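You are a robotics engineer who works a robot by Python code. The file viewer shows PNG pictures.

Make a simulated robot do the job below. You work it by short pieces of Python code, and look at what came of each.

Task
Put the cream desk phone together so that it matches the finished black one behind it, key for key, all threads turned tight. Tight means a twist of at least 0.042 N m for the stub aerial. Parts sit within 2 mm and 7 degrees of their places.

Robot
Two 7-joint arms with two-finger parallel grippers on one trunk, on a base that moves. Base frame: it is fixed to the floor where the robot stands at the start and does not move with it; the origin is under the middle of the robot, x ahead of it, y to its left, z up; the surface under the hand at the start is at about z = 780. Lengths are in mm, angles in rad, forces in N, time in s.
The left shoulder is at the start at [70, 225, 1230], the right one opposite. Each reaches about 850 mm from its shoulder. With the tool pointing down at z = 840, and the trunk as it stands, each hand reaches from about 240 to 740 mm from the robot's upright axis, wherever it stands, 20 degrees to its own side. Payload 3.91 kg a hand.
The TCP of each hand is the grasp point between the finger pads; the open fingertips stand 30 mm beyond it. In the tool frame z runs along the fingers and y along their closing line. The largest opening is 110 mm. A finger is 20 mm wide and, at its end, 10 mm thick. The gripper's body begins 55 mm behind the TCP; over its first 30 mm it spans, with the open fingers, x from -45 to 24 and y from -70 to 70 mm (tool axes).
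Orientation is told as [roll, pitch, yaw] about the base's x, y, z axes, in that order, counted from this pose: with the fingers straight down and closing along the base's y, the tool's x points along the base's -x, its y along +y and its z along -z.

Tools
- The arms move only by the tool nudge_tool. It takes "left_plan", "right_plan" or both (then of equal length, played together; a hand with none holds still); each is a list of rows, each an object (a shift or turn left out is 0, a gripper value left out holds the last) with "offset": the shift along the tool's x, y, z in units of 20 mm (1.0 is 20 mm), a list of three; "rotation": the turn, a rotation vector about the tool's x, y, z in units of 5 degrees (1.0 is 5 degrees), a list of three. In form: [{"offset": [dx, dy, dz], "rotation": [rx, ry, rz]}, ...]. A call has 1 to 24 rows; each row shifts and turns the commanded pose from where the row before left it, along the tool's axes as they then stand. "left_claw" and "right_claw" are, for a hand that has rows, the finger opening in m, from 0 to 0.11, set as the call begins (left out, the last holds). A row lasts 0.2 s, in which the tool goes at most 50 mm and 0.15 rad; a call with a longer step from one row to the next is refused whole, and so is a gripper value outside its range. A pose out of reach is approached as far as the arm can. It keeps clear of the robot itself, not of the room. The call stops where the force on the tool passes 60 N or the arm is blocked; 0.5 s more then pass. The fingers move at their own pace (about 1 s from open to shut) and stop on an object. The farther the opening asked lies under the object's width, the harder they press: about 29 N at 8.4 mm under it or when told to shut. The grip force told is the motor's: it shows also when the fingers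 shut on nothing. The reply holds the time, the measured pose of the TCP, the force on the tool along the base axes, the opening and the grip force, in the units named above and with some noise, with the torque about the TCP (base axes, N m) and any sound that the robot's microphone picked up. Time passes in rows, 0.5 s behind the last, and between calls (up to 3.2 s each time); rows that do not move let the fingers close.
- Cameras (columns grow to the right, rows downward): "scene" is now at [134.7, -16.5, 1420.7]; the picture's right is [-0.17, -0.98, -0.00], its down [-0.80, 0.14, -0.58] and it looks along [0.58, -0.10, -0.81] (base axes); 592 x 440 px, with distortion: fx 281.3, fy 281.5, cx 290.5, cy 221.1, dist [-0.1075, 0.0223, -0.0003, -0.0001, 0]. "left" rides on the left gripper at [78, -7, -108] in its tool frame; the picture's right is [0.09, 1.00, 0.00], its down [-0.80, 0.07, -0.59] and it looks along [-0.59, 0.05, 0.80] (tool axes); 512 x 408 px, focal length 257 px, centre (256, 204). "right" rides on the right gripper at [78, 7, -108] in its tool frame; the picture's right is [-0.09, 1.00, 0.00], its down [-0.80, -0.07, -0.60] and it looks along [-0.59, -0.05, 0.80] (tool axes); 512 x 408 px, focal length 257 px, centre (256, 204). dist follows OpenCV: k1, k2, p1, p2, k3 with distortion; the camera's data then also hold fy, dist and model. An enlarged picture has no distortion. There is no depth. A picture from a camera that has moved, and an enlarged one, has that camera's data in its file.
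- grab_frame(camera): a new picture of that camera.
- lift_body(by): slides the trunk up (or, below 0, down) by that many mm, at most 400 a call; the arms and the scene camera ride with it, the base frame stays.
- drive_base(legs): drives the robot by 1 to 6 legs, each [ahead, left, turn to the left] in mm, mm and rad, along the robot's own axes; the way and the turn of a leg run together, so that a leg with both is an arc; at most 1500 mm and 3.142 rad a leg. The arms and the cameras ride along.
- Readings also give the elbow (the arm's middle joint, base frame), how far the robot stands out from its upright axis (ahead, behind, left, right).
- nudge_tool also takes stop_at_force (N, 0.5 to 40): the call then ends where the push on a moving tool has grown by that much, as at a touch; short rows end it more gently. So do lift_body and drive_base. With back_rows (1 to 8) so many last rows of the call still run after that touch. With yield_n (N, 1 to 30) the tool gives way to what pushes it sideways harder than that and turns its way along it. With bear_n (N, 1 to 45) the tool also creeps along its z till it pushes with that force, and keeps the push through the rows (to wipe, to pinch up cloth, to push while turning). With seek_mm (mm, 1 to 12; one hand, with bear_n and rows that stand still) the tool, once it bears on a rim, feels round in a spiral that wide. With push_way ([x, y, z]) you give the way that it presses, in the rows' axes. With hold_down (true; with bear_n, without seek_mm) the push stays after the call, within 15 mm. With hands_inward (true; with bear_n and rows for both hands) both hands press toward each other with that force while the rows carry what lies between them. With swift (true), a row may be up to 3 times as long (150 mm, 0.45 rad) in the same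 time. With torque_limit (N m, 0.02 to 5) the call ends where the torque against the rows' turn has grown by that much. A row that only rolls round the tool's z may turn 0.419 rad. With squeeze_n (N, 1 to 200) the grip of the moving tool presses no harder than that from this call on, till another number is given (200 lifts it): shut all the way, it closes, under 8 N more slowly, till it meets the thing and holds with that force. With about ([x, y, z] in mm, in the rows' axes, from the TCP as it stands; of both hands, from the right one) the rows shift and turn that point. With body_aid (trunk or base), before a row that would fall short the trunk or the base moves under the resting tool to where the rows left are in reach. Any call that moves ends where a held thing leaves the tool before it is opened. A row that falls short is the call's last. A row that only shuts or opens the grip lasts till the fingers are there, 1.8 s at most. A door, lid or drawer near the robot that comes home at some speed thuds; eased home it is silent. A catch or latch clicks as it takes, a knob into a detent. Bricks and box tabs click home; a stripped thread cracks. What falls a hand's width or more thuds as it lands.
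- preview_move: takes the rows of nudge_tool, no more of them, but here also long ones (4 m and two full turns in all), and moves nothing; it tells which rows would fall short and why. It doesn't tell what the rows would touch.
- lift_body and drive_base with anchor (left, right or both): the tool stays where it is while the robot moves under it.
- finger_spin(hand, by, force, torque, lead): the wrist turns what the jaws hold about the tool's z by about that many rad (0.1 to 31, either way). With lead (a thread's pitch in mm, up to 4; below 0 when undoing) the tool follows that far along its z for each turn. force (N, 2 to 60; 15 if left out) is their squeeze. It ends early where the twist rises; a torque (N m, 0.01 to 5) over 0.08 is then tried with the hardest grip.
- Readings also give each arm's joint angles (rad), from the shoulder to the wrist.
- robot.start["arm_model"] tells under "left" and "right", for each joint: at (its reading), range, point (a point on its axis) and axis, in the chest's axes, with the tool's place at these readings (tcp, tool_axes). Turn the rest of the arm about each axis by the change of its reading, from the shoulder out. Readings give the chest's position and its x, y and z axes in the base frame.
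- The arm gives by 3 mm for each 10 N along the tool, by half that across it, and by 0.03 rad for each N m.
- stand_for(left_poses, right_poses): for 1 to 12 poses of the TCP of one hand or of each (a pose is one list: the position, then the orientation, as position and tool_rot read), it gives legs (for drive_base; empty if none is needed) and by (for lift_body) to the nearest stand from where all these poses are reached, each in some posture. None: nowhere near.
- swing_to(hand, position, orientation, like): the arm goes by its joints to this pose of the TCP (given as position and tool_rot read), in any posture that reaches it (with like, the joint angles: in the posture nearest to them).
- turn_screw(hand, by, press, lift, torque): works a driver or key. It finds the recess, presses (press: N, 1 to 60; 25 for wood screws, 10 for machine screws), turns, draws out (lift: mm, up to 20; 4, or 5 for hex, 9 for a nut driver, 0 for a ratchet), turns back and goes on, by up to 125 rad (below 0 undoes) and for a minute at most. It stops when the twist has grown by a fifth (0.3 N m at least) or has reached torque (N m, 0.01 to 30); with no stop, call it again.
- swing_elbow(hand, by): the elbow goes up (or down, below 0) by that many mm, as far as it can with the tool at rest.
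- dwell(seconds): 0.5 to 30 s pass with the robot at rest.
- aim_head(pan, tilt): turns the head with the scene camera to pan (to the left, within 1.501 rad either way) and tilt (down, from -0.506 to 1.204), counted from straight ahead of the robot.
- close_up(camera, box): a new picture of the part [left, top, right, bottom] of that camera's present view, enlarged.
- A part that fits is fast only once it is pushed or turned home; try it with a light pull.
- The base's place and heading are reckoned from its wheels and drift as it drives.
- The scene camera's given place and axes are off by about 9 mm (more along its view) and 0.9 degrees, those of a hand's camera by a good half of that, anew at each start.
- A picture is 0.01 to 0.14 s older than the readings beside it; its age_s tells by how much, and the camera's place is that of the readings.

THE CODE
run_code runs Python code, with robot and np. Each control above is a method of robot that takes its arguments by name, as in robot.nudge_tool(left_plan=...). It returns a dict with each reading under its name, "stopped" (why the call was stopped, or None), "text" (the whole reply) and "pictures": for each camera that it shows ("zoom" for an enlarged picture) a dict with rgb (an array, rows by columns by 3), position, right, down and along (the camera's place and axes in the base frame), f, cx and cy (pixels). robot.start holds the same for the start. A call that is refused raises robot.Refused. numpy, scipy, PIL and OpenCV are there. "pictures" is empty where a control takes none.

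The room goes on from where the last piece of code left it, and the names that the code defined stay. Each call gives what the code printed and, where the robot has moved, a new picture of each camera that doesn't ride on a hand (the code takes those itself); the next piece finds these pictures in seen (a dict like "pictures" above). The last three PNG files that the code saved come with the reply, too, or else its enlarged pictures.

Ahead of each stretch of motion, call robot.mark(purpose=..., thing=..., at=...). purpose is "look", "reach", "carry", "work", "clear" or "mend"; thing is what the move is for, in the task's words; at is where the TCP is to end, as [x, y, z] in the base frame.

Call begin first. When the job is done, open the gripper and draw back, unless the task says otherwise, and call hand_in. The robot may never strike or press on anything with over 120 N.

Request:
begin()

```text
The code runs in /workdir/runs/start0.
t: 0.0
left_position: [541.8, 52.5, 1119.9]
left_tool_rot: [0.0, -0.001, 0.0]
left_force: [-0.8, -0.8, -0.1]
left_torque: [0.02, -0.03, -0.01]
left_width: 109.9
left_finger_force: 0.0
left_joint angles: [2.147, 0.173, -1.979, 1.286, -1.461, 0.621, 2.602]
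left_elbow: [325.4, 259.0, 1386.5]
right_position: [371.8, -438.8, 1032.1]
right_tool_rot: [0.004, 0.0, 0.001]
right_force: [0.1, -0.7, 0.4]
right_torque: [-0.01, -0.01, 0.05]
right_width: 110.3
right_finger_force: 0.0
right_joint angles: [0.01, 1.941, -0.037, 1.995, -1.388, 0.325, 2.018]
right_elbow: [90.2, -505.4, 1338.0]
trunk travel left (down, up): [-725.0, 215.0]
robot x, y, heading: [0.5, 1.0, -0.003]
stands out: [594.0, 265.0, 333.0, 582.0]
chest position: [4.4, -1.7, 1229.2]
chest axes: [[1.0, 0.0, -0.0038], [0.0, 1.0, 0.0018], [0.0038, -0.0018, 1.0]]
head pan, tilt: [-0.175, 0.942]
at 0 s; pictures: scene
```

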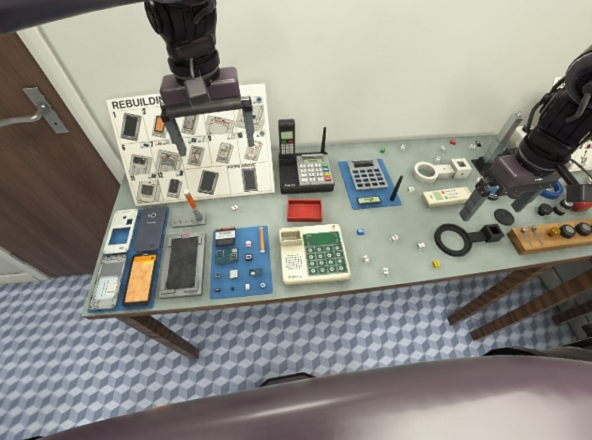

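```python
from PIL import Image
import cv2, os
print(robot.start.keys())
print(robot.start['arm_model'])
def save(p,name):
    Image.fromarray(np.asarray(p['rgb']).astype(np.uint8)).save(name)
r=robot.close_up(camera='scene',box=[260,110,440,290]); p=r['pictures']; print(p.keys()); z=p['zoom']; print({k:v for k,v in z.items() if k!='rgb'}, z['rgb'].shape); save(z,'a.png')
r=robot.close_up(camera='scene',box=[340,120,520,290]); save(r['pictures']['zoom'],'b.png')
r=robot.close_up(camera='scene',box=[90,80,290,320]); save(r['pictures']['zoom'],'c.png')
```

```text
dict_keys(['stopped', 'text', 't', 'left_position', 'left_tool_rot', 'left_force', 'left_torque', 'left_width', 'left_finger_force', 'left_joint angles', 'left_elbow', 'right_position', 'right_tool_rot', 'right_force', 'right_torque', 'right_width', 'right_finger_force', 'right_joint angles', 'right_elbow', 'trunk travel left (down, up)', 'robot x, y, heading', 'stands out', 'chest position', 'chest axes', 'head pan, tilt', 'pictures', 'arm_model'])
{'left': {'at': [2.14675, 0.17314, -1.97903, 1.28701, -1.46014, 0.62134, 2.60141], 'range': [[-1.15192, 2.96706], [-0.40143, 2.56563], [-2.56563, 2.56563], [0.03491, 2.51327], [-1.46608, 1.46608], [-2.00713, 2.00713], [-3.00197, 3.00197]], 'point': [[65.4, 157.2, 0.2], [65.4, 227.2, 0.0], [139.5, 242.8, 48.6], [319.6, 261.1, 156.9], [494.9, 35.9, 145.0], [532.8, 58.1, 84.2], [533.2, 58.0, 29.2]], 'axis': [[0.0, -1.0, 0.0018], [-0.5477, 0.0015, 0.8366], [-0.8241, -0.1733, -0.5392], [0.4455, 0.3895, -0.8061], [-0.6933, -0.4196, -0.5859], [-0.5138, 0.8579, -0.0064], [-0.0074, 0.0031, 1.0]], 'slides': [False, False, False, False, False, False, False], 'tcp': [534.2, 57.5, -105.8], 'tool_axes': [[-1.0, 0.0005, -0.0074], [0.0005, 1.0, -0.0031], [0.0074, -0.0031, -1.0]]}, 'right':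 {'at': [0.0103, 1.94133, -0.0363, 1.99526, -1.38754, 0.32393, 2.01673], 'range': [[-1.15192, 2.96706], [-0.40143, 2.56563], [-2.56563, 2.56563], [0.03491, 2.51327], [-1.46608, 1.46608], [-2.00713, 2.00713], [-3.00197, 3.00197]], 'point': [[65.4, -152.8, 0.7], [65.4, -222.8, 0.9], [64.9, -306.6, 33.6], [83.8, -502.5, 109.6], [352.2, -413.7, 68.2], [363.0, -435.4, -2.8], [363.3, -435.6, -57.8]], 'axis': [[0.0, -1.0, 0.0018], [-0.9999, 0.0, -0.0141], [-0.0051, -0.9315, 0.3637], [0.0233, 0.3635, 0.9313], [0.407, -0.8543, 0.3233], [0.9021, 0.4315, 0.0047], [0.0065, -0.0027, -1.0]], 'slides': [False, False, False, False, False, False, False], 'tcp': [364.2, -435.9, -192.8], 'tool_axes': [[-1.0, -0.0002, -0.0065], [-0.0002, 1.0, -0.0027], [0.0065, -0.0027, -1.0]]}}
dict_keys(['zoom'])
{'position': array([ 134.7,  -16.5, 1420.7]), 'right': array([-0.1734, -0.9849, -0.0011]), 'down': array([-0.7995,  0.1414, -0.5838]), 'along': array([ 0.5751, -0.1003, -0.8119]), 'f': 664.8, 'cx': 147.3, 'cy': 274.9, 'age_s': 0.037} (444, 592, 3)
at 0 s; pictures: a.png, b.png, c.png
```

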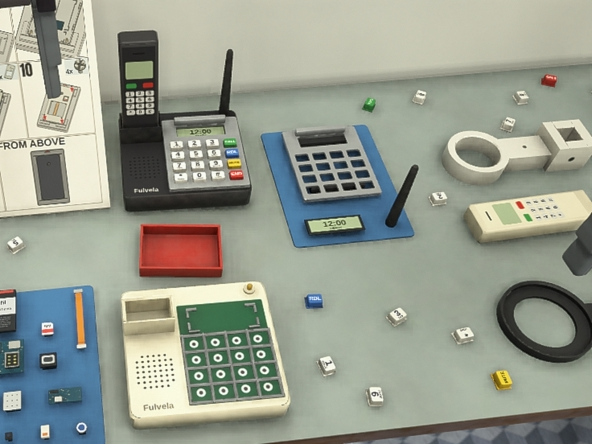

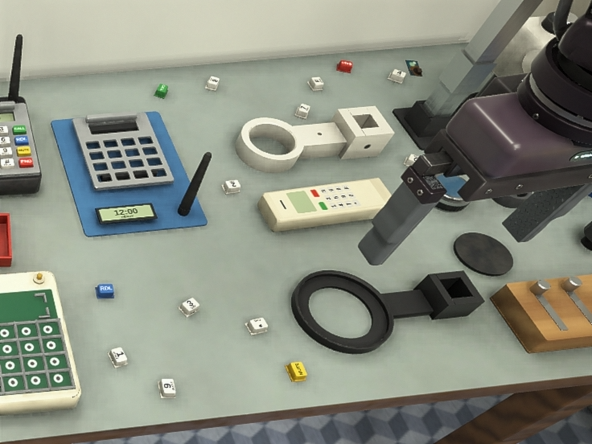

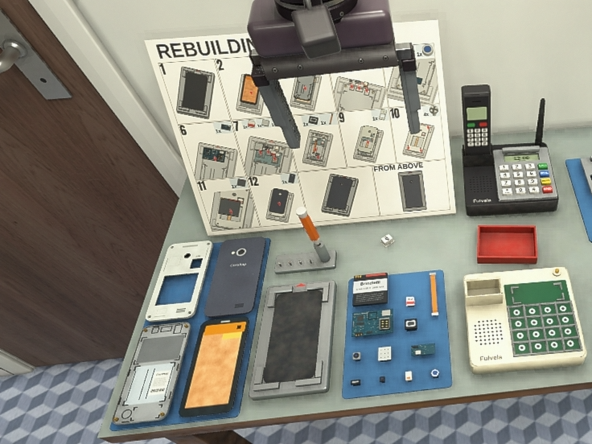

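```python
def cu(cam,box,name):
    r=robot.close_up(camera=cam,box=box); z=r['pictures']['zoom']; save(z,name); return z
z1=cu('scene',[270,115,345,200],'a.png')
z2=cu('scene',[272,215,362,290],'b.png')
z3=cu('scene',[332,150,412,215],'c.png')
```

```text
at 0 s; pictures: a.png, b.png, c.png
```

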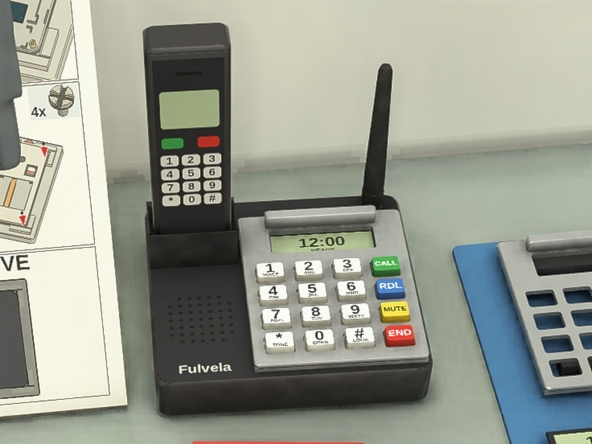

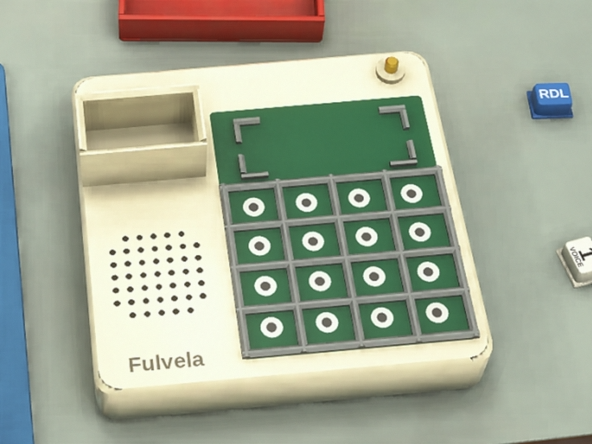

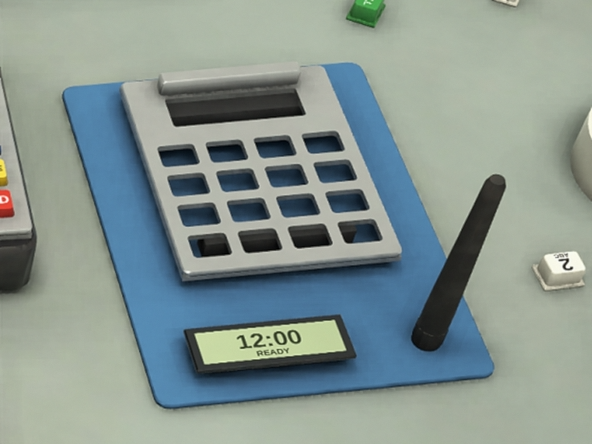

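```python
r=robot.grab_frame(camera='left'); pl=r['pictures']['left']; save(pl,'a.png')
r=robot.grab_frame(camera='right'); pr=r['pictures']['right']; save(pr,'b.png')
print({k:v for k,v in pl.items() if k!='rgb'});print({k:v for k,v in pr.items() if k!='rgb'})
ps=robot.start['pictures']['scene'];print({k:v for k,v in ps.items() if k!='rgb'})
z=cu('scene',[420,110,592,270],'c.png')
```

```text
{'position': array([ 464.6,   46.2, 1228.5]), 'right': array([-0.0877,  0.9962,  0.0015]), 'down': array([0.8012, 0.0696, 0.5943]), 'along': array([ 0.592 ,  0.0533, -0.8043]), 'f': 257.0, 'cx': 256.0, 'cy': 204.0, 'age_s': 0.017}
{'position': array([ 294.1, -434.4, 1140.8]), 'right': array([0.0895, 0.9959, 0.0015]), 'down': array([ 0.8006, -0.0727,  0.5947]), 'along': array([ 0.5924, -0.0521, -0.804 ]), 'f': 257.0, 'cx': 256.0, 'cy': 204.0, 'age_s': 0.029}
{'position': array([ 134.7,  -16.5, 1420.7]), 'right': array([-0.1734, -0.9849, -0.0011]), 'down': array([-0.7995,  0.1414, -0.5838]), 'along': array([ 0.5751, -0.1003, -0.8119]), 'f': 281.3, 'cx': 290.5, 'cy': 221.1, 'fy': 281.5, 'dist': array([-1.075e-01,  2.230e-02, -3.000e-04, -1.000e-04,  0.000e+00]), 'model': 'radial', 'age_s': 0.037}
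at 0 s; pictures: a.png, b.png, c.png
```

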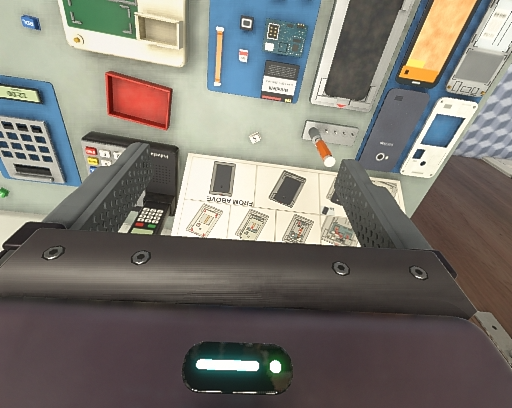

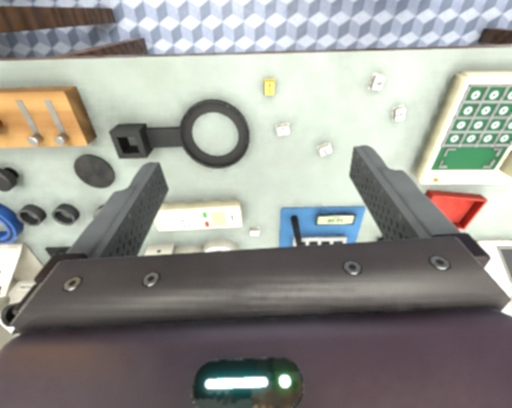

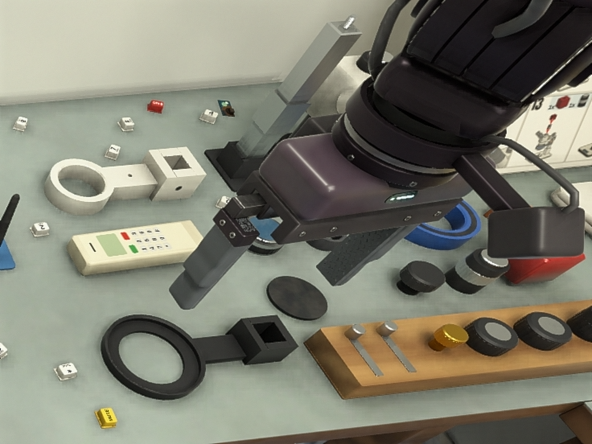

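```python
def ray(p,u,v):
    if 'dist' in p:
        K=np.array([[p['f'],0,p['cx']],[0,p['fy'],p['cy']],[0,0,1.]])
        x,y=cv2.undistortPoints(np.array([[[u,v]]],float),K,np.array(p['dist']))[0,0]
    else:
        x=(u-p['cx'])/p['f']; y=(v-p['cy'])/p['f']
    d=np.array(p['along'])+x*np.array(p['right'])+y*np.array(p['down'])
    return np.array(p['position'],float), d/np.linalg.norm(d)
def onz(p,u,v,z):
    o,d=ray(p,u,v); return o+d*(z-o[2])/d[2]
def proj(p,P):
    P=np.asarray(P,float); d=P-np.array(p['position'])
    x=d@np.array(p['right']);y=d@np.array(p['down']);w=d@np.array(p['along'])
    x=x/w;y=y/w
    if 'dist' in p:
        k1,k2=p['dist'][:2]; r2=x*x+y*y; s=1+k1*r2+k2*r2*r2
        return np.stack([p['cx']+p['f']*x*s,p['cy']+p['fy']*y*s],-1)
    return np.stack([p['cx']+p['f']*x,p['cy']+p['f']*y],-1)
cands=[(360,231),(365,259),(394,237),(385,271),(421,245),(436,264),(411,189),(382,150),(403,147),(441,151),(437,159),(452,142),(477,143),(235,208),(481,175)]
tiles=[]
for (u,v) in cands:
    P=onz(ps,u,v,785)
    r=robot.close_up(camera='scene',box=[u-16,v-12,u+16,v+12]); z=r['pictures']['zoom']
    print((u,v),P.round(0),z['f'],z['rgb'].shape)
    im=np.asarray(z['rgb']); tiles.append(cv2.resize(im[:, 74:518],(296,296),interpolation=cv2.INTER_AREA))
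tiles.append(np.zeros_like(tiles[0]))
M=np.vstack([np.hstack(tiles[i*4:i*4+4]) for i in range(4)])
Image.fromarray(M).save('a.png')
```

```text
(360, 231) [ 519. -276.  785.] 3832.8 (444, 592, 3)
(365, 259) [ 434. -262.  785.] 3832.8 (444, 592, 3)
(394, 237) [ 484. -362.  785.] 3832.8 (444, 592, 3)
(385, 271) [ 392. -301.  785.] 3832.8 (444, 592, 3)
(421, 245) [ 446. -426.  785.] 3832.8 (444, 592, 3)
(436, 264) [ 385. -441.  785.] 3832.8 (444, 592, 3)
(411, 189) [ 641. -484.  785.] 3832.8 (444, 592, 3)
(382, 150) [ 829. -461.  785.] 3832.8 (444, 592, 3)
(403, 147) [ 833. -543.  785.] 3832.8 (444, 592, 3)
(441, 151) [ 793. -674.  785.] 3832.8 (444, 592, 3)
(437, 159) [ 756. -638.  785.] 3832.8 (444, 592, 3)
(452, 142) [ 834. -743.  785.] 3832.8 (444, 592, 3)
(477, 143) [ 817. -842.  785.] 3832.8 (444, 592, 3)
(235, 208) [659.  55. 785.] 3832.8 (444, 592, 3)
(481, 175) [ 661. -756.  785.] 3832.8 (444, 592, 3)
at 0 s; pictures: a.png
```

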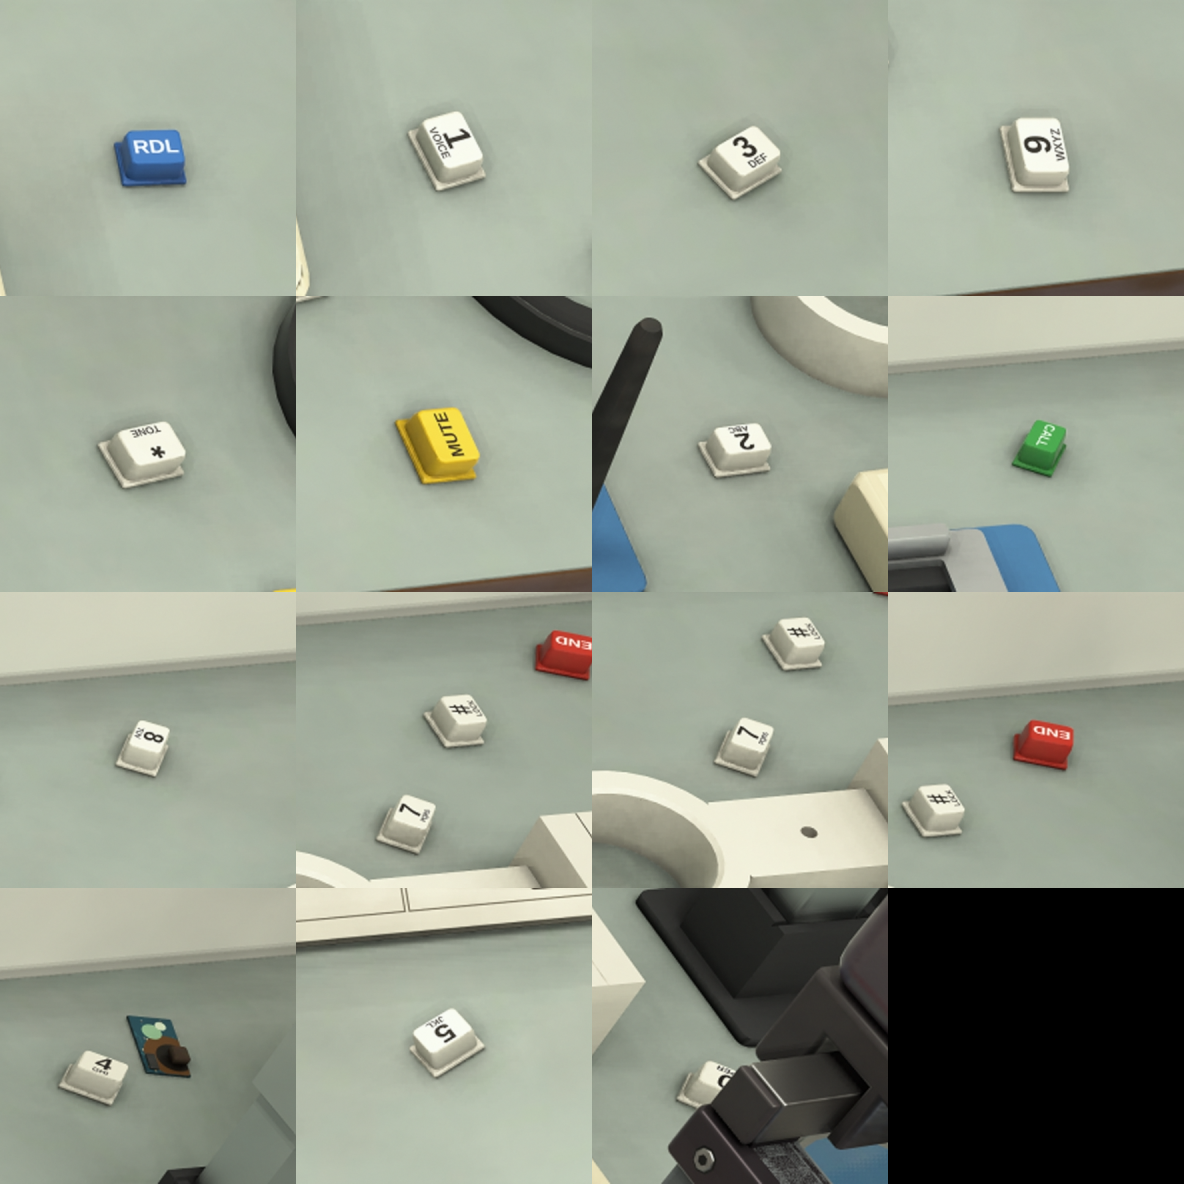

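```python
z=cu('scene',[460,160,560,235],'a.png')
z=cu('right',[0,130,170,270],'b.png')
z=cu('scene',[500,130,592,260],'c.png')
```

```text
at 0 s; pictures: a.png, b.png, c.png
```

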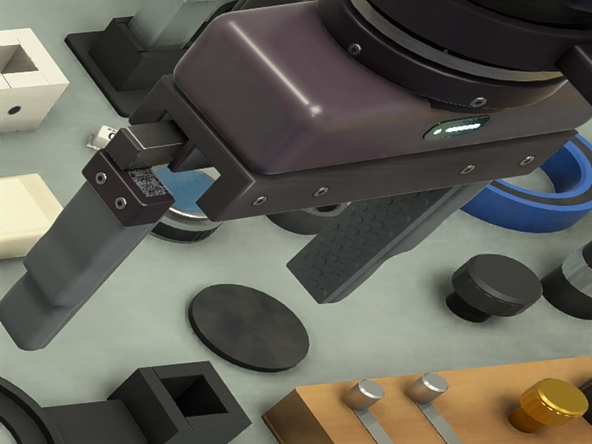

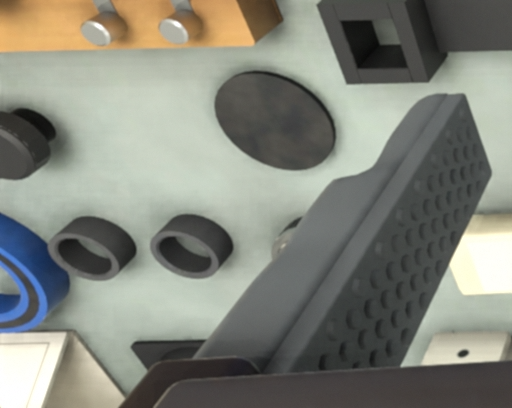

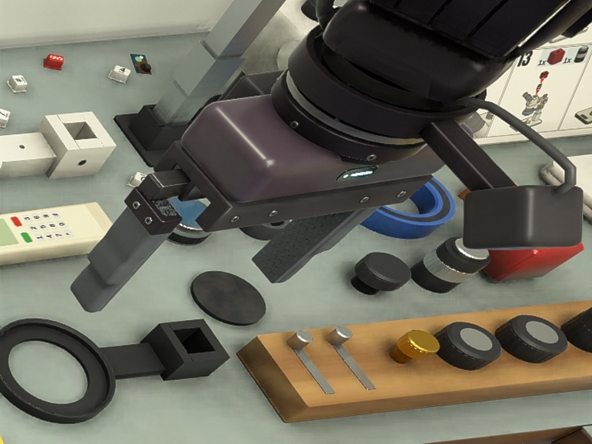

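```python
z=cu('scene',[80,180,200,320],'a.png')
z=cu('scene',[180,185,300,305],'b.png')
z=cu('left',[0,0,260,210],'c.png')
```

```text
at 0 s; pictures: a.png, b.png, c.png
```

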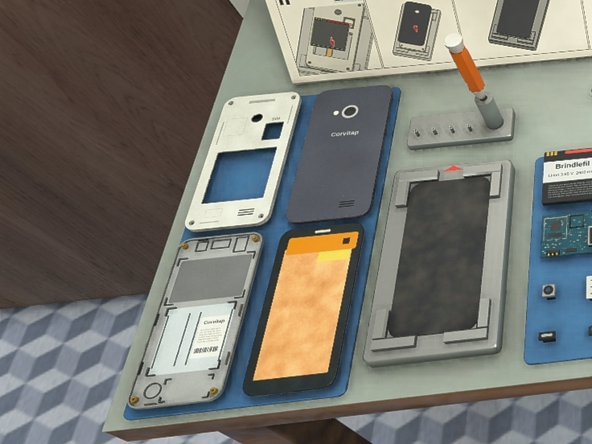

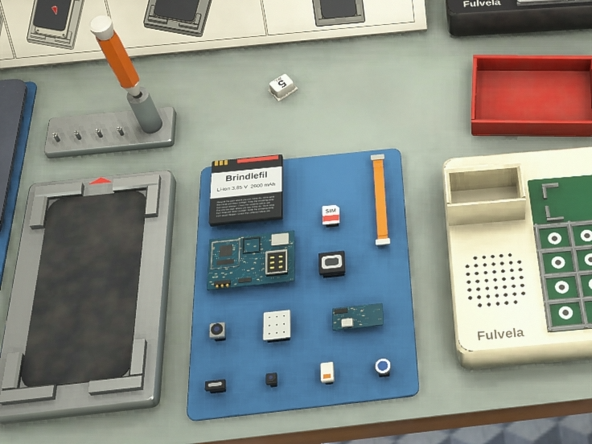

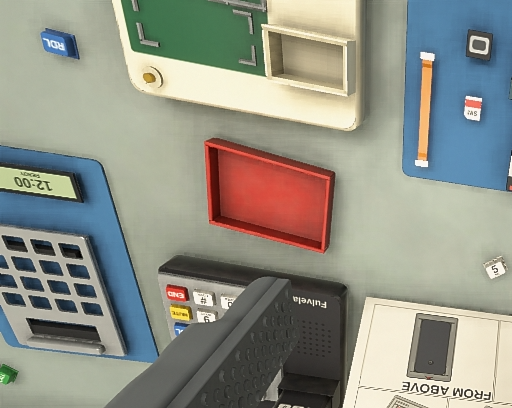

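```python
zs=cu('scene',[298,228,352,280],'a.png')
zr=cu('right',[412,70,512,195],'b.png')
zl=cu('left',[55,0,195,75],'c.png')
for z in (zs,zr,zl): print({k:v for k,v in z.items() if k!='rgb'}, z['rgb'].shape)
for uv in [(84,317),(300,293),(450,275),(510,268),(380,141),(470,135),(340,145),(125,175)]:
    print(uv,onz(ps,*uv,780).round(0))
```

```text
{'position': array([ 134.7,  -16.5, 1420.7]), 'right': array([-0.1734, -0.9849, -0.0011]), 'down': array([-0.7995,  0.1414, -0.5838]), 'along': array([ 0.5751, -0.1003, -0.8119]), 'f': 2378.3, 'cx': 1.7, 'cy': -58.4, 'age_s': 0.037} (444, 592, 3)
{'position': array([ 294.1, -434.4, 1140.8]), 'right': array([0.0895, 0.9959, 0.0015]), 'down': array([ 0.8006, -0.0727,  0.5947]), 'along': array([ 0.5924, -0.0521, -0.804 ]), 'f': 838.9, 'cx': -323.6, 'cy': 437.4, 'age_s': 0.029} (408, 512, 3)
{'position': array([ 464.6,   46.2, 1228.5]), 'right': array([-0.0877,  0.9962,  0.0015]), 'down': array([0.8012, 0.0696, 0.5943]), 'along': array([ 0.592 ,  0.0533, -0.8043]), 'f': 939.9, 'cx': 735.1, 'cy': 746.1, 'age_s': 0.017} (408, 512, 3)
(84, 317) [397. 438. 780.]
(300, 293) [377. -81. 780.]
(450, 275) [ 351. -467.  780.]
(510, 268) [ 335. -644.  780.]
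(380, 141) [ 883. -476.  780.]
(470, 135) [ 870. -848.  780.]
(340, 145) [ 884. -325.  780.]
(125, 175) [871. 415. 780.]
at 0 s; pictures: a.png, b.png, c.png
```

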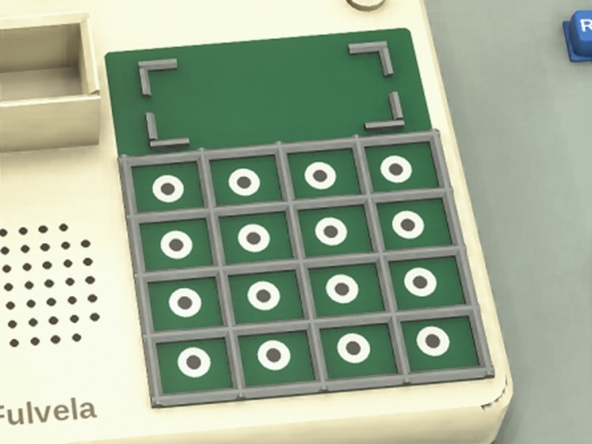

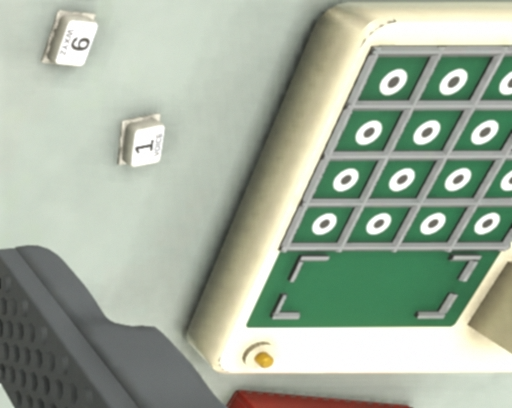

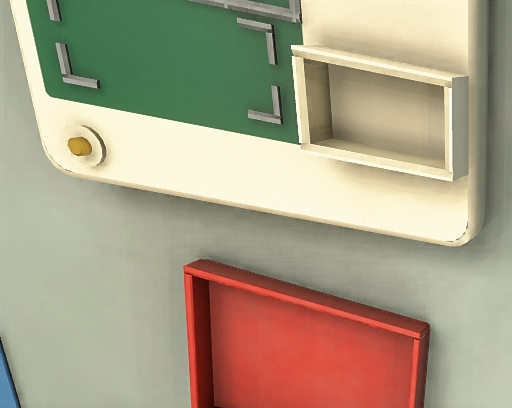

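```python
def tri(obs):
    A=np.zeros((3,3));b=np.zeros(3);rs=[]
    for p,u,v in obs:
        o,d=ray(p,u,v); M=np.eye(3)-np.outer(d,d); A+=M;b+=M@o; rs.append((o,M))
    X=np.linalg.solve(A,b); return X,[round(float(np.linalg.norm(M@(X-o))),2) for o,M in rs]
def dots(p,minA=30,maxA=5000):
    im=np.asarray(p['rgb']).astype(np.float32)
    w=(im.min(2)>170).astype(np.uint8)
    cs,h=cv2.findContours(w,cv2.RETR_CCOMP,cv2.CHAIN_APPROX_NONE)
    out=[]
    for i,c in enumerate(cs):
        if h[0][i][3]==-1 and h[0][i][2]!=-1 and minA<cv2.contourArea(c)<maxA and len(c)>10:
            e=cv2.fitEllipse(c); a=np.pi*e[1][0]*e[1][1]/4
            if abs(cv2.contourArea(c)/a-1)<0.04: out.append((e[0][0],e[0][1],e[1][0],e[1][1]))
    return np.array(out)
ds=dots(zs); dr=dots(zr); print(ds.round(1)); print(dr.round(1))
print(tri([(zs,432.5,341),(zr,393,82)]))
print(tri([(zs,396,169),(zr,324,224)]))
print(tri([(zs,244,182),(zr,432,223)]))
print(tri([(zs,353,348),(zr,453,82)]))
print(tri([(zs,140,63),(zr,480,255),(zl,273,25)]))
print(tri([(zs,387,43),(zr,273,318),(zl,66,83)]))
print(tri([(zr,273,318),(zl,66,83)]),tri([(zs,387,43),(zl,66,83)]))
```

```text
[[193.6 361.8  28.3  31.5]
 [273.5 354.9  28.1  31.5]
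 [353.2 347.8  27.7  31.6]
 [432.6 340.8  27.6  31.8]
 [184.7 302.1  27.5  31. ]
 [263.3 295.3  27.1  30.9]
 [341.8 288.4  26.8  31.2]
 [419.9 281.5  26.8  31.2]
 [176.  244.2  26.5  30.3]
 [253.3 237.6  26.3  30.5]
 [330.6 230.9  26.1  30.5]
 [407.6 224.2  25.9  30.7]
 [167.6 188.2  25.7  29.7]
 [243.8 181.6  25.4  30. ]
 [319.8 175.2  25.5  29.8]
 [395.7 168.7  25.1  29.9]]
[[486.7 223.   15.7  28.1]
 [432.5 223.2  16.2  27.6]
 [378.3 223.4  16.4  27.3]
 [323.9 223.5  16.8  27. ]
 [457.5 179.1  17.   29.3]
 [401.5 179.2  17.3  28.7]
 [345.3 179.4  17.6  27.9]
 [484.3 131.9  17.8  30.9]
 [426.3 132.   18.   30.3]
 [368.3 132.2  18.5  29.6]
 [453.   81.5  19.   31.9]
 [393.   81.6  19.3  31.3]]
(array([ 397.86327315, -183.60359241,  824.37231961]), [4.68, 4.68])
(array([ 451.94941607, -188.04374932,  823.84284464]), [5.2, 5.2])
(array([ 456.01263035, -144.15522252,  822.63932515]), [5.22, 5.22])
(array([ 399.91674622, -161.6501924 ,  823.83417584]), [4.62, 4.62])
(array([ 477.87083791, -116.37967624,  829.87518575]), [21.33, 14.3, 9.88])
(array([ 495.01581858, -193.11934287,  820.81770427]), [7.51, 4.73, 4.06])
(array([ 493.63529565, -190.68189141,  816.01201328]), [1.1, 1.1]) (array([ 496.39102567, -192.26895836,  824.33856961]), [5.48, 5.48])
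at 0 s; pictures: none, as the robot has not moved
```

```python
for i in range(3):
    r=robot.grab_frame(camera='right'); p=r['pictures']['right']; print(p['position'],p['along'],p['right'],p['age_s'])
print(r.keys()); print(r['text'])
z=cu('right',[330,130,420,202],'a.png'); zfr=z
z=cu('right',[110,145,200,217],'b.png'); zfl=z
for poses in ([[450,-170,850,0,0,0],[817,-842,815,0,0,0],[834,-743,815,0,0,0],[829,-461,815,0,0,0],[385,-441,815,0,0,0]],
              [[400,-120,850,0,0,0],[641,-484,815,0,0,0],[700,-370,830,0,0,0],[385,-441,815,0,0,0]],
              [[400,-120,850,0,0,0],[659,55,815,0,0,0]]):
    try:
        print(robot.stand_for(right_poses=poses)['text'])
    except Exception as e: print(e)
```

```text
[ 294.1 -434.4 1140.8] [ 0.5924 -0.0521 -0.804 ] [0.0895 0.9959 0.0015] 0.029
[ 294.1 -434.4 1140.8] [ 0.5924 -0.0521 -0.804 ] [0.0895 0.9959 0.0015] 0.029
[ 294.1 -434.4 1140.8] [ 0.5924 -0.0521 -0.804 ] [0.0895 0.9959 0.0015] 0.029
dict_keys(['stopped', 'text', 'taken', 'pictures'])
taken
legs: [[300.0, -375.0, 0.0], [0.0, 0.0, 0.524]]
by: 0.0
legs: [[150.0, -75.0, 0.0]]
by: 0.0
legs: [[150.0, 150.0, 0.0]]
by: 0.0
at 0 s; pictures: scene, a.png, b.png
```

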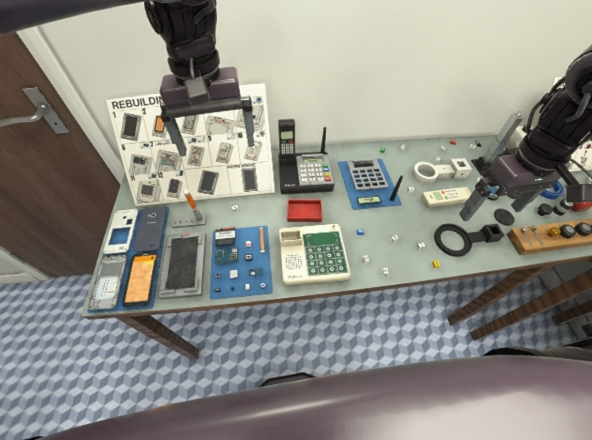

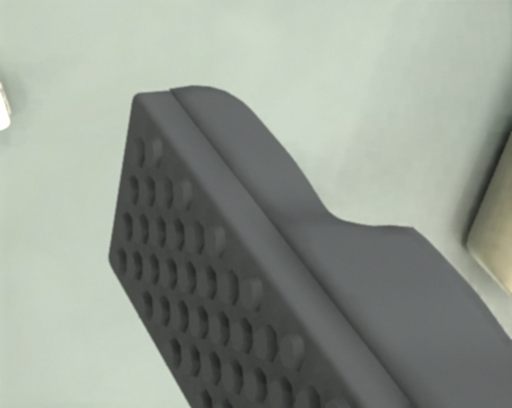

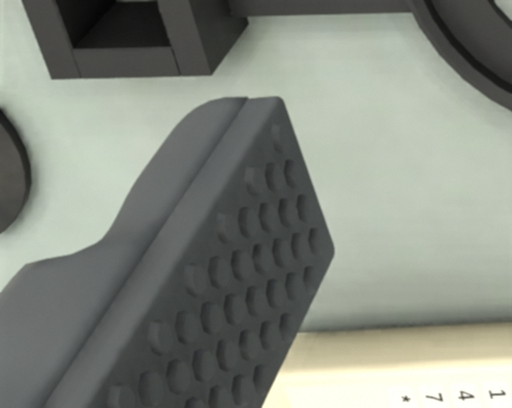

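```python
from scipy.spatial.transform import Rotation as Rot, Slerp
from scipy.optimize import least_squares
np.set_printoptions(suppress=True,precision=3,linewidth=160)
R0=np.diag([-1.,1,-1])
def Rrpy(rpy): return Rot.from_euler('xyz',rpy).as_matrix()@R0
def rpyR(R): return Rot.from_matrix(R@R0).as_euler('xyz')
def Ryaw(deg,pitch=0.0): # pitch about the closing axis
    return Rot.from_euler('z',deg,degrees=True).as_matrix()@Rot.from_euler('y',pitch,degrees=True).as_matrix()@R0
st=dict(robot.start)
def pose(h='right',s=None):
    s=s or st
    return np.array(s[h+'_position'],float),Rrpy(s[h+'_tool_rot'])
def camR(p):
    M=np.stack([p['right'],p['down'],p['along']],1); U,_,V=np.linalg.svd(M); return U@V
NOM={}
for h,pp in (('right',pr),('left',pl)):
    P,R=pose(h); NOM[h]=(R.T@(np.array(pp['position'])-P),R.T@camR(pp))
    print(h,NOM[h])
def toolof(p,h):
    R=camR(p)@NOM[h][1].T; return np.array(p['position'])-R@NOM[h][0],R
def incam(h,e):
    return NOM[h][0]+e[:3], NOM[h][1]@Rot.from_rotvec(e[3:6]).as_matrix()
def projT(h,e,p,X):
    c,Rc=incam(h,e); d=(np.asarray(X,float)-c)@Rc
    return np.stack([p['cx']+p['f']*d[...,0]/d[...,2],p['cy']+p['f']*d[...,1]/d[...,2]],-1)
obs=[(zfr,(10,55,30),(134,94)),(zfr,(-10,55,30),(108,261)),(zfl,(10,-55,30),(282,96)),(zfl,(-10,-55,30),(336,253))]
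for p,X,uv in obs: print(projT('right',np.zeros(6),p,X),uv)
def f(e): return np.concatenate([np.concatenate([(projT('right',e,p,X)-uv)/2 for p,X,uv in obs]),e[:3]/3,e[3:]/0.005])
s=least_squares(f,np.zeros(6)); print(s.x,s.fun)
print(st['right_position'],st['right_tool_rot'])
for uv in [(452,322),(475,335),(195,355),(40,282),(0,287),(80,275)]: print(uv,onz(ps,*uv,0).round(0))
for uv in [(20,60),(256,52),(480,46)]: print(uv,onz(pr,*uv,780).round(0))
print('3',onz(pr,325,150,788),'RDL',onz(pl,30,22,788),'1',onz(pr,400,113,788))
```

```text
right (array([  77.696,    4.912, -108.681]), array([[-0.09 , -0.801, -0.592],
       [ 0.996, -0.071, -0.056],
       [ 0.003, -0.595,  0.804]]))
left (array([  77.091,   -6.3  , -108.677]), array([[ 0.088, -0.802, -0.591],
       [ 0.996,  0.07 ,  0.053],
       [-0.002, -0.594,  0.805]]))
[133.469 107.158] (134, 94)
[109.176 275.373] (108, 261)
[328.25  108.173] (282, 96)
[379.578 264.077] (336, 253)
[-3.816  1.717  5.251 -0.004  0.003 -0.001] [-0.402 -2.192 -0.414  2.368 -0.189 -1.462  1.137  1.582 -1.272  0.572  1.75  -0.85   0.573 -0.235]
[371.8, -438.8, 1032.1] [0.004, 0.0, 0.001]
(452, 322) [ 367. -899.    0.]
(475, 335) [ 279. -989.    0.]
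(195, 355) [446. 393.   0.]
(40, 282) [ 965. 1319.    0.]
(0, 287) [ 968. 1569.    0.]
(80, 275) [ 975. 1075.    0.]
(20, 60) [ 314. -728.  780.]
(256, 52) [ 331. -437.  780.]
(480, 46) [ 349. -169.  780.]
3 [ 464.395 -346.801  788.   ] RDL [ 501.139 -266.993  788.   ] 1 [ 419.063 -249.373  788.   ]
at 0 s; pictures: none, as the robot has not moved
```

```python
za=cu('scene',[0,130,140,300],'a.png')
zb=cu('scene',[340,100,520,200],'b.png')
zc=cu('scene',[420,250,592,380],'c.png')
for i in range(3):
    r=robot.dwell(seconds=0.5); p=robot.grab_frame(camera='right')['pictures']['right']
    print(r['right_position'],r['right_tool_rot'],r['right_width'],r['right_force'],r['robot x, y, heading'],p['position'],p['along'],p['right'],r['right_joint angles'])
```

```text
[371.8, -438.3, 1032.1] [0.004, 0.0, 0.001] 110.3 [0.1, -0.4, -0.5] [0.5, 1.0, -0.003] [ 294.2 -434.1 1140.9] [ 0.592 -0.051 -0.805] [0.089 0.996 0.003] [0.007, 1.941, -0.033, 1.995, -1.388, 0.325, 2.018]
[371.8, -438.4, 1032.1] [0.004, 0.0, 0.001] 110.3 [0.0, -0.2, -0.1] [0.5, 1.0, -0.003] [ 294.2 -434.1 1140.9] [ 0.592 -0.051 -0.805] [0.089 0.996 0.002] [0.007, 1.941, -0.033, 1.995, -1.388, 0.325, 2.018]
[371.8, -438.4, 1032.1] [0.004, 0.0, 0.001] 110.3 [-0.6, -0.5, -0.2] [0.5, 1.0, -0.003] [ 294.2 -434.1 1140.9] [ 0.592 -0.051 -0.805] [0.089 0.996 0.002] [0.007, 1.941, -0.033, 1.995, -1.388, 0.325, 2.018]
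at 2 s; pictures: scene, a.png, b.png, c.png
```

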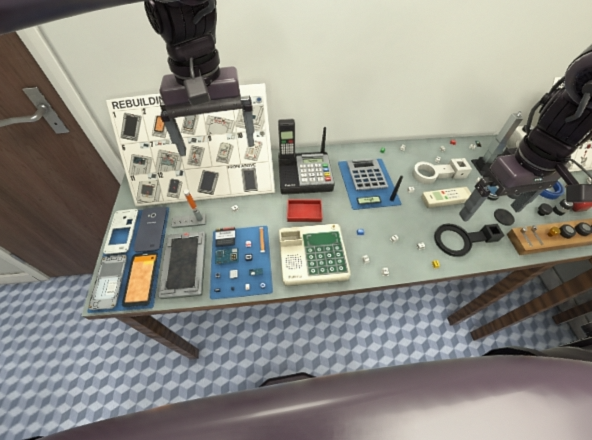

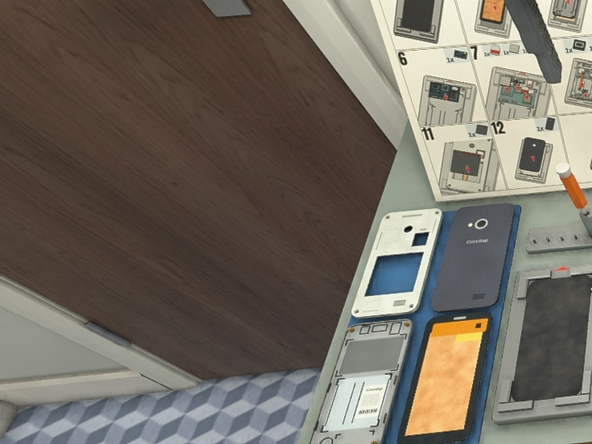

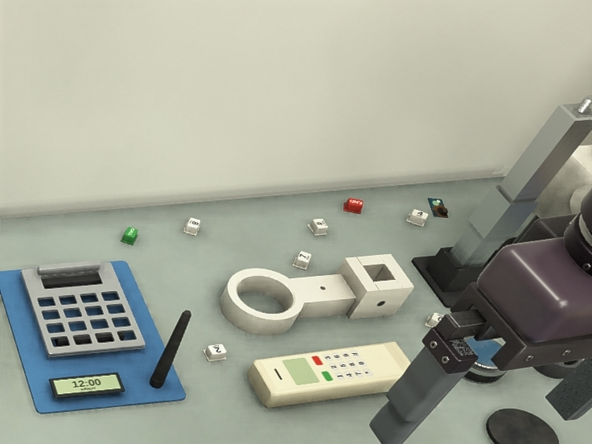

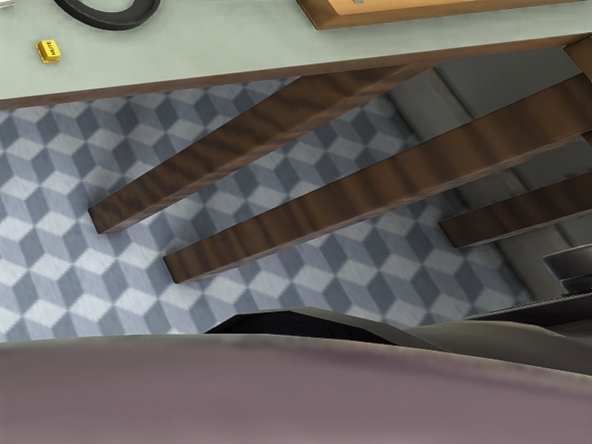

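```python
from scipy.interpolate import PchipInterpolator
def mkrows(P0,Ra,way,vmax=42.,wmax=0.135,nmin=3,round_=25.):
    """way: list of (pos,R or None); rounded polyline, eased; the turn is spread between given orientations"""
    pts=[np.array(P0,float)]+[np.array(w[0],float) for w in way]; Rs=[Ra]+[w[1] for w in way]
    seg=[np.linalg.norm(pts[i+1]-pts[i]) for i in range(len(way))]
    S=np.concatenate([[0],np.cumsum(np.maximum(seg,1e-3))])
    ks=[i for i,R in enumerate(Rs) if R is not None]
    if ks[-1]!=len(way): Rs[-1]=Rs[ks[-1]]; ks.append(len(way))
    sl=Slerp(S[ks],Rot.from_matrix(np.array([Rs[i] for i in ks])))
    s=np.linspace(0,S[-1],1500)
    X=np.stack([np.interp(s,S,[p[k] for p in pts]) for k in range(3)],1)
    for i in range(1,len(way)):   # round the corners
        r=min(round_,0.45*(S[i]-S[i-1]),0.45*(S[i+1]-S[i]))
        m=np.abs(s-S[i])<r
        if m.sum()>2:
            t=((s[m]-S[i]+r)/(2*r))[:,None]
            a=pts[i]+(pts[i-1]-pts[i])*r/(S[i]-S[i-1]); b=pts[i]+(pts[i+1]-pts[i])*r/(S[i+1]-S[i])
            X[m]=(1-t)**2*a+2*t*(1-t)*pts[i]+t*t*b
    Q=sl(s); dw=(Q[:-1].inv()*Q[1:]).magnitude(); dx=np.linalg.norm(np.diff(X,axis=0),axis=1)
    c=np.concatenate([[0],np.cumsum(np.maximum(dx/vmax,dw/wmax)+1e-9)])
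    n=max(nmin,int(np.ceil(c[-1]))+2)
    k=np.arange(n)+0.5; w=np.minimum(1,np.minimum(k,n-k)/2.0); 
    while (w/w.sum()*c[-1]).max()>1.02:
        n+=1; k=np.arange(n)+0.5; w=np.minimum(1,np.minimum(k,n-k)/2.0)
    u=np.concatenate([[0],np.cumsum(w)])/w.sum()*c[-1]
    ss=np.clip(np.interp(u,c,s),0,S[-1]); XX=np.stack([np.interp(ss,s,X[:,k]) for k in range(3)],1); QQ=sl(ss).as_matrix()
    rows=[]
    for i in range(n):
        rows.append({'offset':(QQ[i].T@(XX[i+1]-XX[i])/20).tolist(),'rotation':(np.degrees(Rot.from_matrix(QQ[i].T@QQ[i+1]).as_rotvec())/5).tolist()})
    return rows
ZERO={'offset':[0,0,0],'rotation':[0,0,0]}
def upd(r,h='right',quiet=False):
    for k,v in r.items():
        if k not in('pictures','text'): st[k]=v
    if not quiet: print('t',r.get('t'),h,r[h+'_position'],np.degrees(r[h+'_tool_rot']).round(2),'w',r[h+'_width'],'grip',r[h+'_finger_force'],'F',r[h+'_force'],'q',np.round(r[h+'_joint angles'],2),'STOP:',r['stopped'])
    extra=[l for l in r['text'].split('\n') if not any(l.startswith(a) for a in ('t:','left_','right_','trunk','robot x','stands','chest','head'))]
    if extra and not quiet: print('   ',extra)
    return r
def go(way,h='right',claw=None,pre=0,post=0,vmax=42.,wmax=0.135,nmin=3,round_=25.,**kw):
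    P,R=pose(h); rows=[ZERO]*pre+mkrows(P,R,way,vmax,wmax,nmin,round_)+[ZERO]*post
    while rows:
        n=len(rows); part=rows[:24] if n<=24 else rows[:int(np.ceil(n/np.ceil(n/24)))]
        rows=rows[len(part):]
        a={h+'_plan':part}
        if claw is not None: a[h+'_claw']=claw/1000.; claw=None
        r=upd(robot.nudge_tool(**a,**kw),h)
        if r['stopped']: break
    return r
def pv(way,h='right',**k):
    P,R=pose(h); rows=mkrows(P,R,way,vmax=150,wmax=0.4)
    print(robot.preview_move(**{h+'_plan':rows[:24]})['text'])
VIEWS=[]
def shot(h='right',box=None,name=None,tag=''):
    if box is None: p=robot.grab_frame(camera=h)['pictures'][h]
    else: p=robot.close_up(camera=h,box=[float(b) for b in box])['pictures']['zoom']
    p=dict(p); p['hand']=h; p['tag']=tag; p['width']=st.get(h+'_width'); p['t']=st['t']; VIEWS.append(p)
    if name: save(p,name)
    return p
upd(r,quiet=True)
v0=shot(tag='start'); v0b=shot(box=[340,60,512,197],tag='start'); v0c=shot(box=[240,60,412,197],tag='start')
pv([([445,-362,925],Ryaw(25))])
robot.mark(purpose='reach',thing='key 3',at=[464,-347,814])
go([([450,-358,915],Ryaw(22))],claw=34)
v1=shot(name='a.png',tag='v1')
```

```text
every row is in reach
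t 3.9 right [449.6, -359.2, 917.3] [-0.17 -0.11 21.94] w 34.1 grip 0.0 F [0.2, -0.5, 0.1] q [-0.82  2.26  0.35  1.86 -0.89  0.27  1.98] STOP: None
    ["right joints allow a turn about the tool's z of: [1.047, -5.061]"]
at 4 s; pictures: scene, a.png
```

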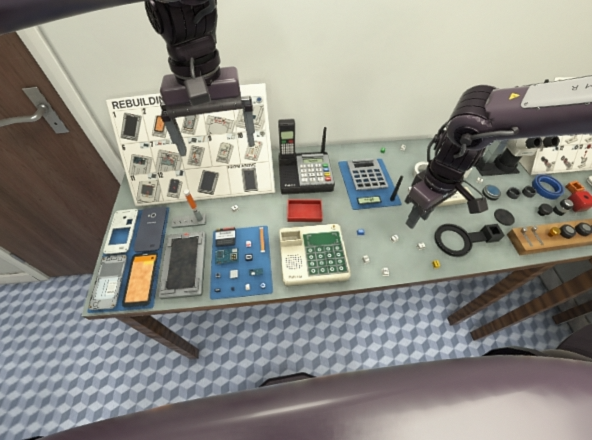

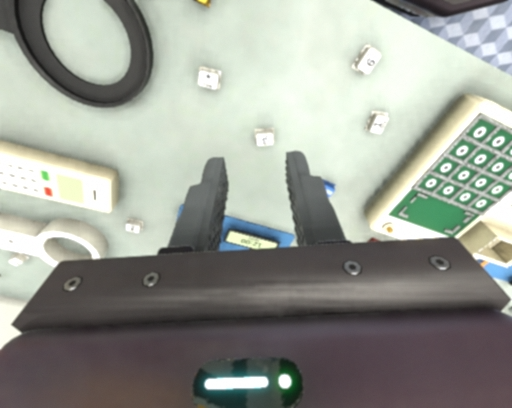

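```python
z=cu('scene',[465,130,592,230],'a.png')
v1k=shot(box=[222,105,307,173],name='b.png',tag='v1')
v1g=shot(box=[380,90,512,250],name='c.png',tag='v1')
v1f=shot(box=[190,130,320,230],tag='v1')
v1a=shot(box=[330,30,430,145],tag='v1'); v1b=shot(box=[170,45,255,113],tag='v1'); v1d=shot(box=[200,200,300,270],tag='v1')
```

```text
at 4 s; pictures: a.png, b.png, c.png
```

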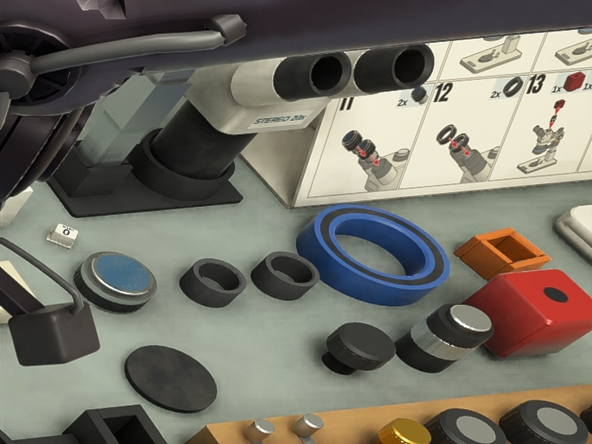

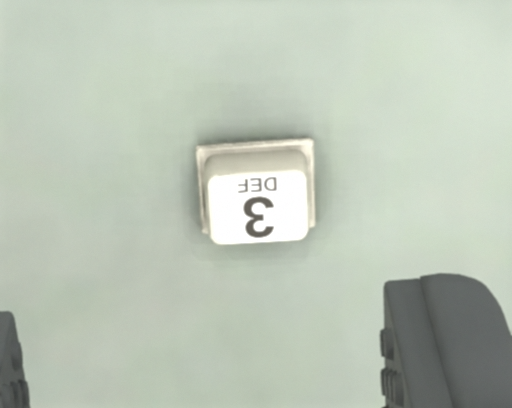

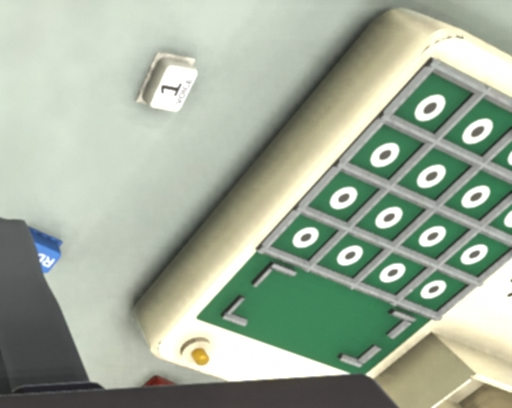

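```python
from scipy.ndimage import map_coordinates, gaussian_filter, gaussian_filter1d
CAL={'right':np.array([-3.8,1.7,5.2,-0.004,0.003,-0.001]),'left':np.zeros(6),'scene':np.zeros(6)}
def campose(p,e=None):
    h=p.get('hand','scene'); e=CAL[h] if e is None else e
    if '_Rc' not in p:
        p['_Rc']=camR(p); p['_Rt']=p['_Rc']@NOM[h][1].T if h!='scene' else p['_Rc']
    return np.array(p['position'])+p['_Rt']@e[:3], p['_Rc']@Rot.from_rotvec(e[3:6]).as_matrix()
def prj(p,X,e=None):
    c,Rc=campose(p,e); d=(np.asarray(X,float)-c)@Rc
    x=d[...,0]/d[...,2];y=d[...,1]/d[...,2]
    if 'dist' in p:
        r2=x*x+y*y; s=1+p['dist'][0]*r2+p['dist'][1]*r2*r2; x=x*s;y=y*s
    return np.stack([p['cx']+p['f']*x,p['cy']+p['f']*y],-1)
def cal(p,e=None):
    c,Rc=campose(p,e); q={k:v for k,v in p.items() if k in('f','fy','cx','cy','dist')}
    q.update(position=c,right=Rc[:,0],down=Rc[:,1],along=Rc[:,2]); return q
def at(p,u,v,z): return onz(cal(p),u,v,z)
def Rz(deg): a=np.radians(deg); return np.array([[np.cos(a),-np.sin(a),0],[np.sin(a),np.cos(a),0],[0,0,1]])
def grid_local(px=18.,py=22.):
    return np.array([[(1.5-i)*px,(1.5-j)*py,0] for i in range(4) for j in range(4)])
zs['hand']='scene'; zr['hand']='right'; zl['hand']='left'; pr['hand']='right'; pl['hand']='left'; zfr['hand']=zfl['hand']='right'; ps['hand']='scene'
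d1=dots(v1g); print(d1.round(1))
for p in (v1g,): print(np.array([at(p,u,v,812) for u,v in d1[:,:2]]))
print(np.array([at(zr,u,v,812) for u,v in dr[:,:2]]))
save(v1f,'a.png'); save(v0c,'b.png'); save(v1a,'c.png')
```

```text
[[432.9 288.9  14.6  26.7]
 [391.9 272.3  15.5  26.9]
 [349.4 255.1  16.2  27. ]
 [473.8 253.9  15.4  28.8]
 [305.2 237.   17.1  27. ]
 [431.8 235.9  16.3  28.8]
 [388.4 217.1  17.1  28.7]
 [343.  197.5  18.2  28.9]
 [475.4 196.4  17.1  30.6]
 [430.8 175.9  18.   31. ]
 [384.4 154.5  19.1  31.2]
 [477.1 130.9  19.   33.5]
 [429.5 107.4  20.3  33.6]]
[[ 458.612 -117.38   812.   ]
 [ 456.855 -138.972  812.   ]
 [ 455.08  -160.541  812.   ]
 [ 440.696 -115.699  812.   ]
 [ 453.27  -182.193  812.   ]
 [ 438.956 -137.332  812.   ]
 [ 437.131 -158.95   812.   ]
 [ 435.332 -180.59   812.   ]
 [ 421.007 -135.648  812.   ]
 [ 419.204 -157.308  812.   ]
 [ 417.366 -178.967  812.   ]
 [ 401.244 -155.679  812.   ]
 [ 399.411 -177.364  812.   ]]
[[ 459.767 -115.902  812.   ]
 [ 457.912 -137.82   812.   ]
 [ 456.018 -159.76   812.   ]
 [ 454.141 -181.743  812.   ]
 [ 439.813 -136.203  812.   ]
 [ 437.931 -158.142  812.   ]
 [ 436.053 -180.131  812.   ]
 [ 421.718 -134.566  812.   ]
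 [ 419.834 -156.557  812.   ]
 [ 417.965 -178.488  812.   ]
 [ 401.733 -154.898  812.   ]
 [ 399.827 -176.862  812.   ]]
at 4 s; pictures: a.png, b.png, c.png
```

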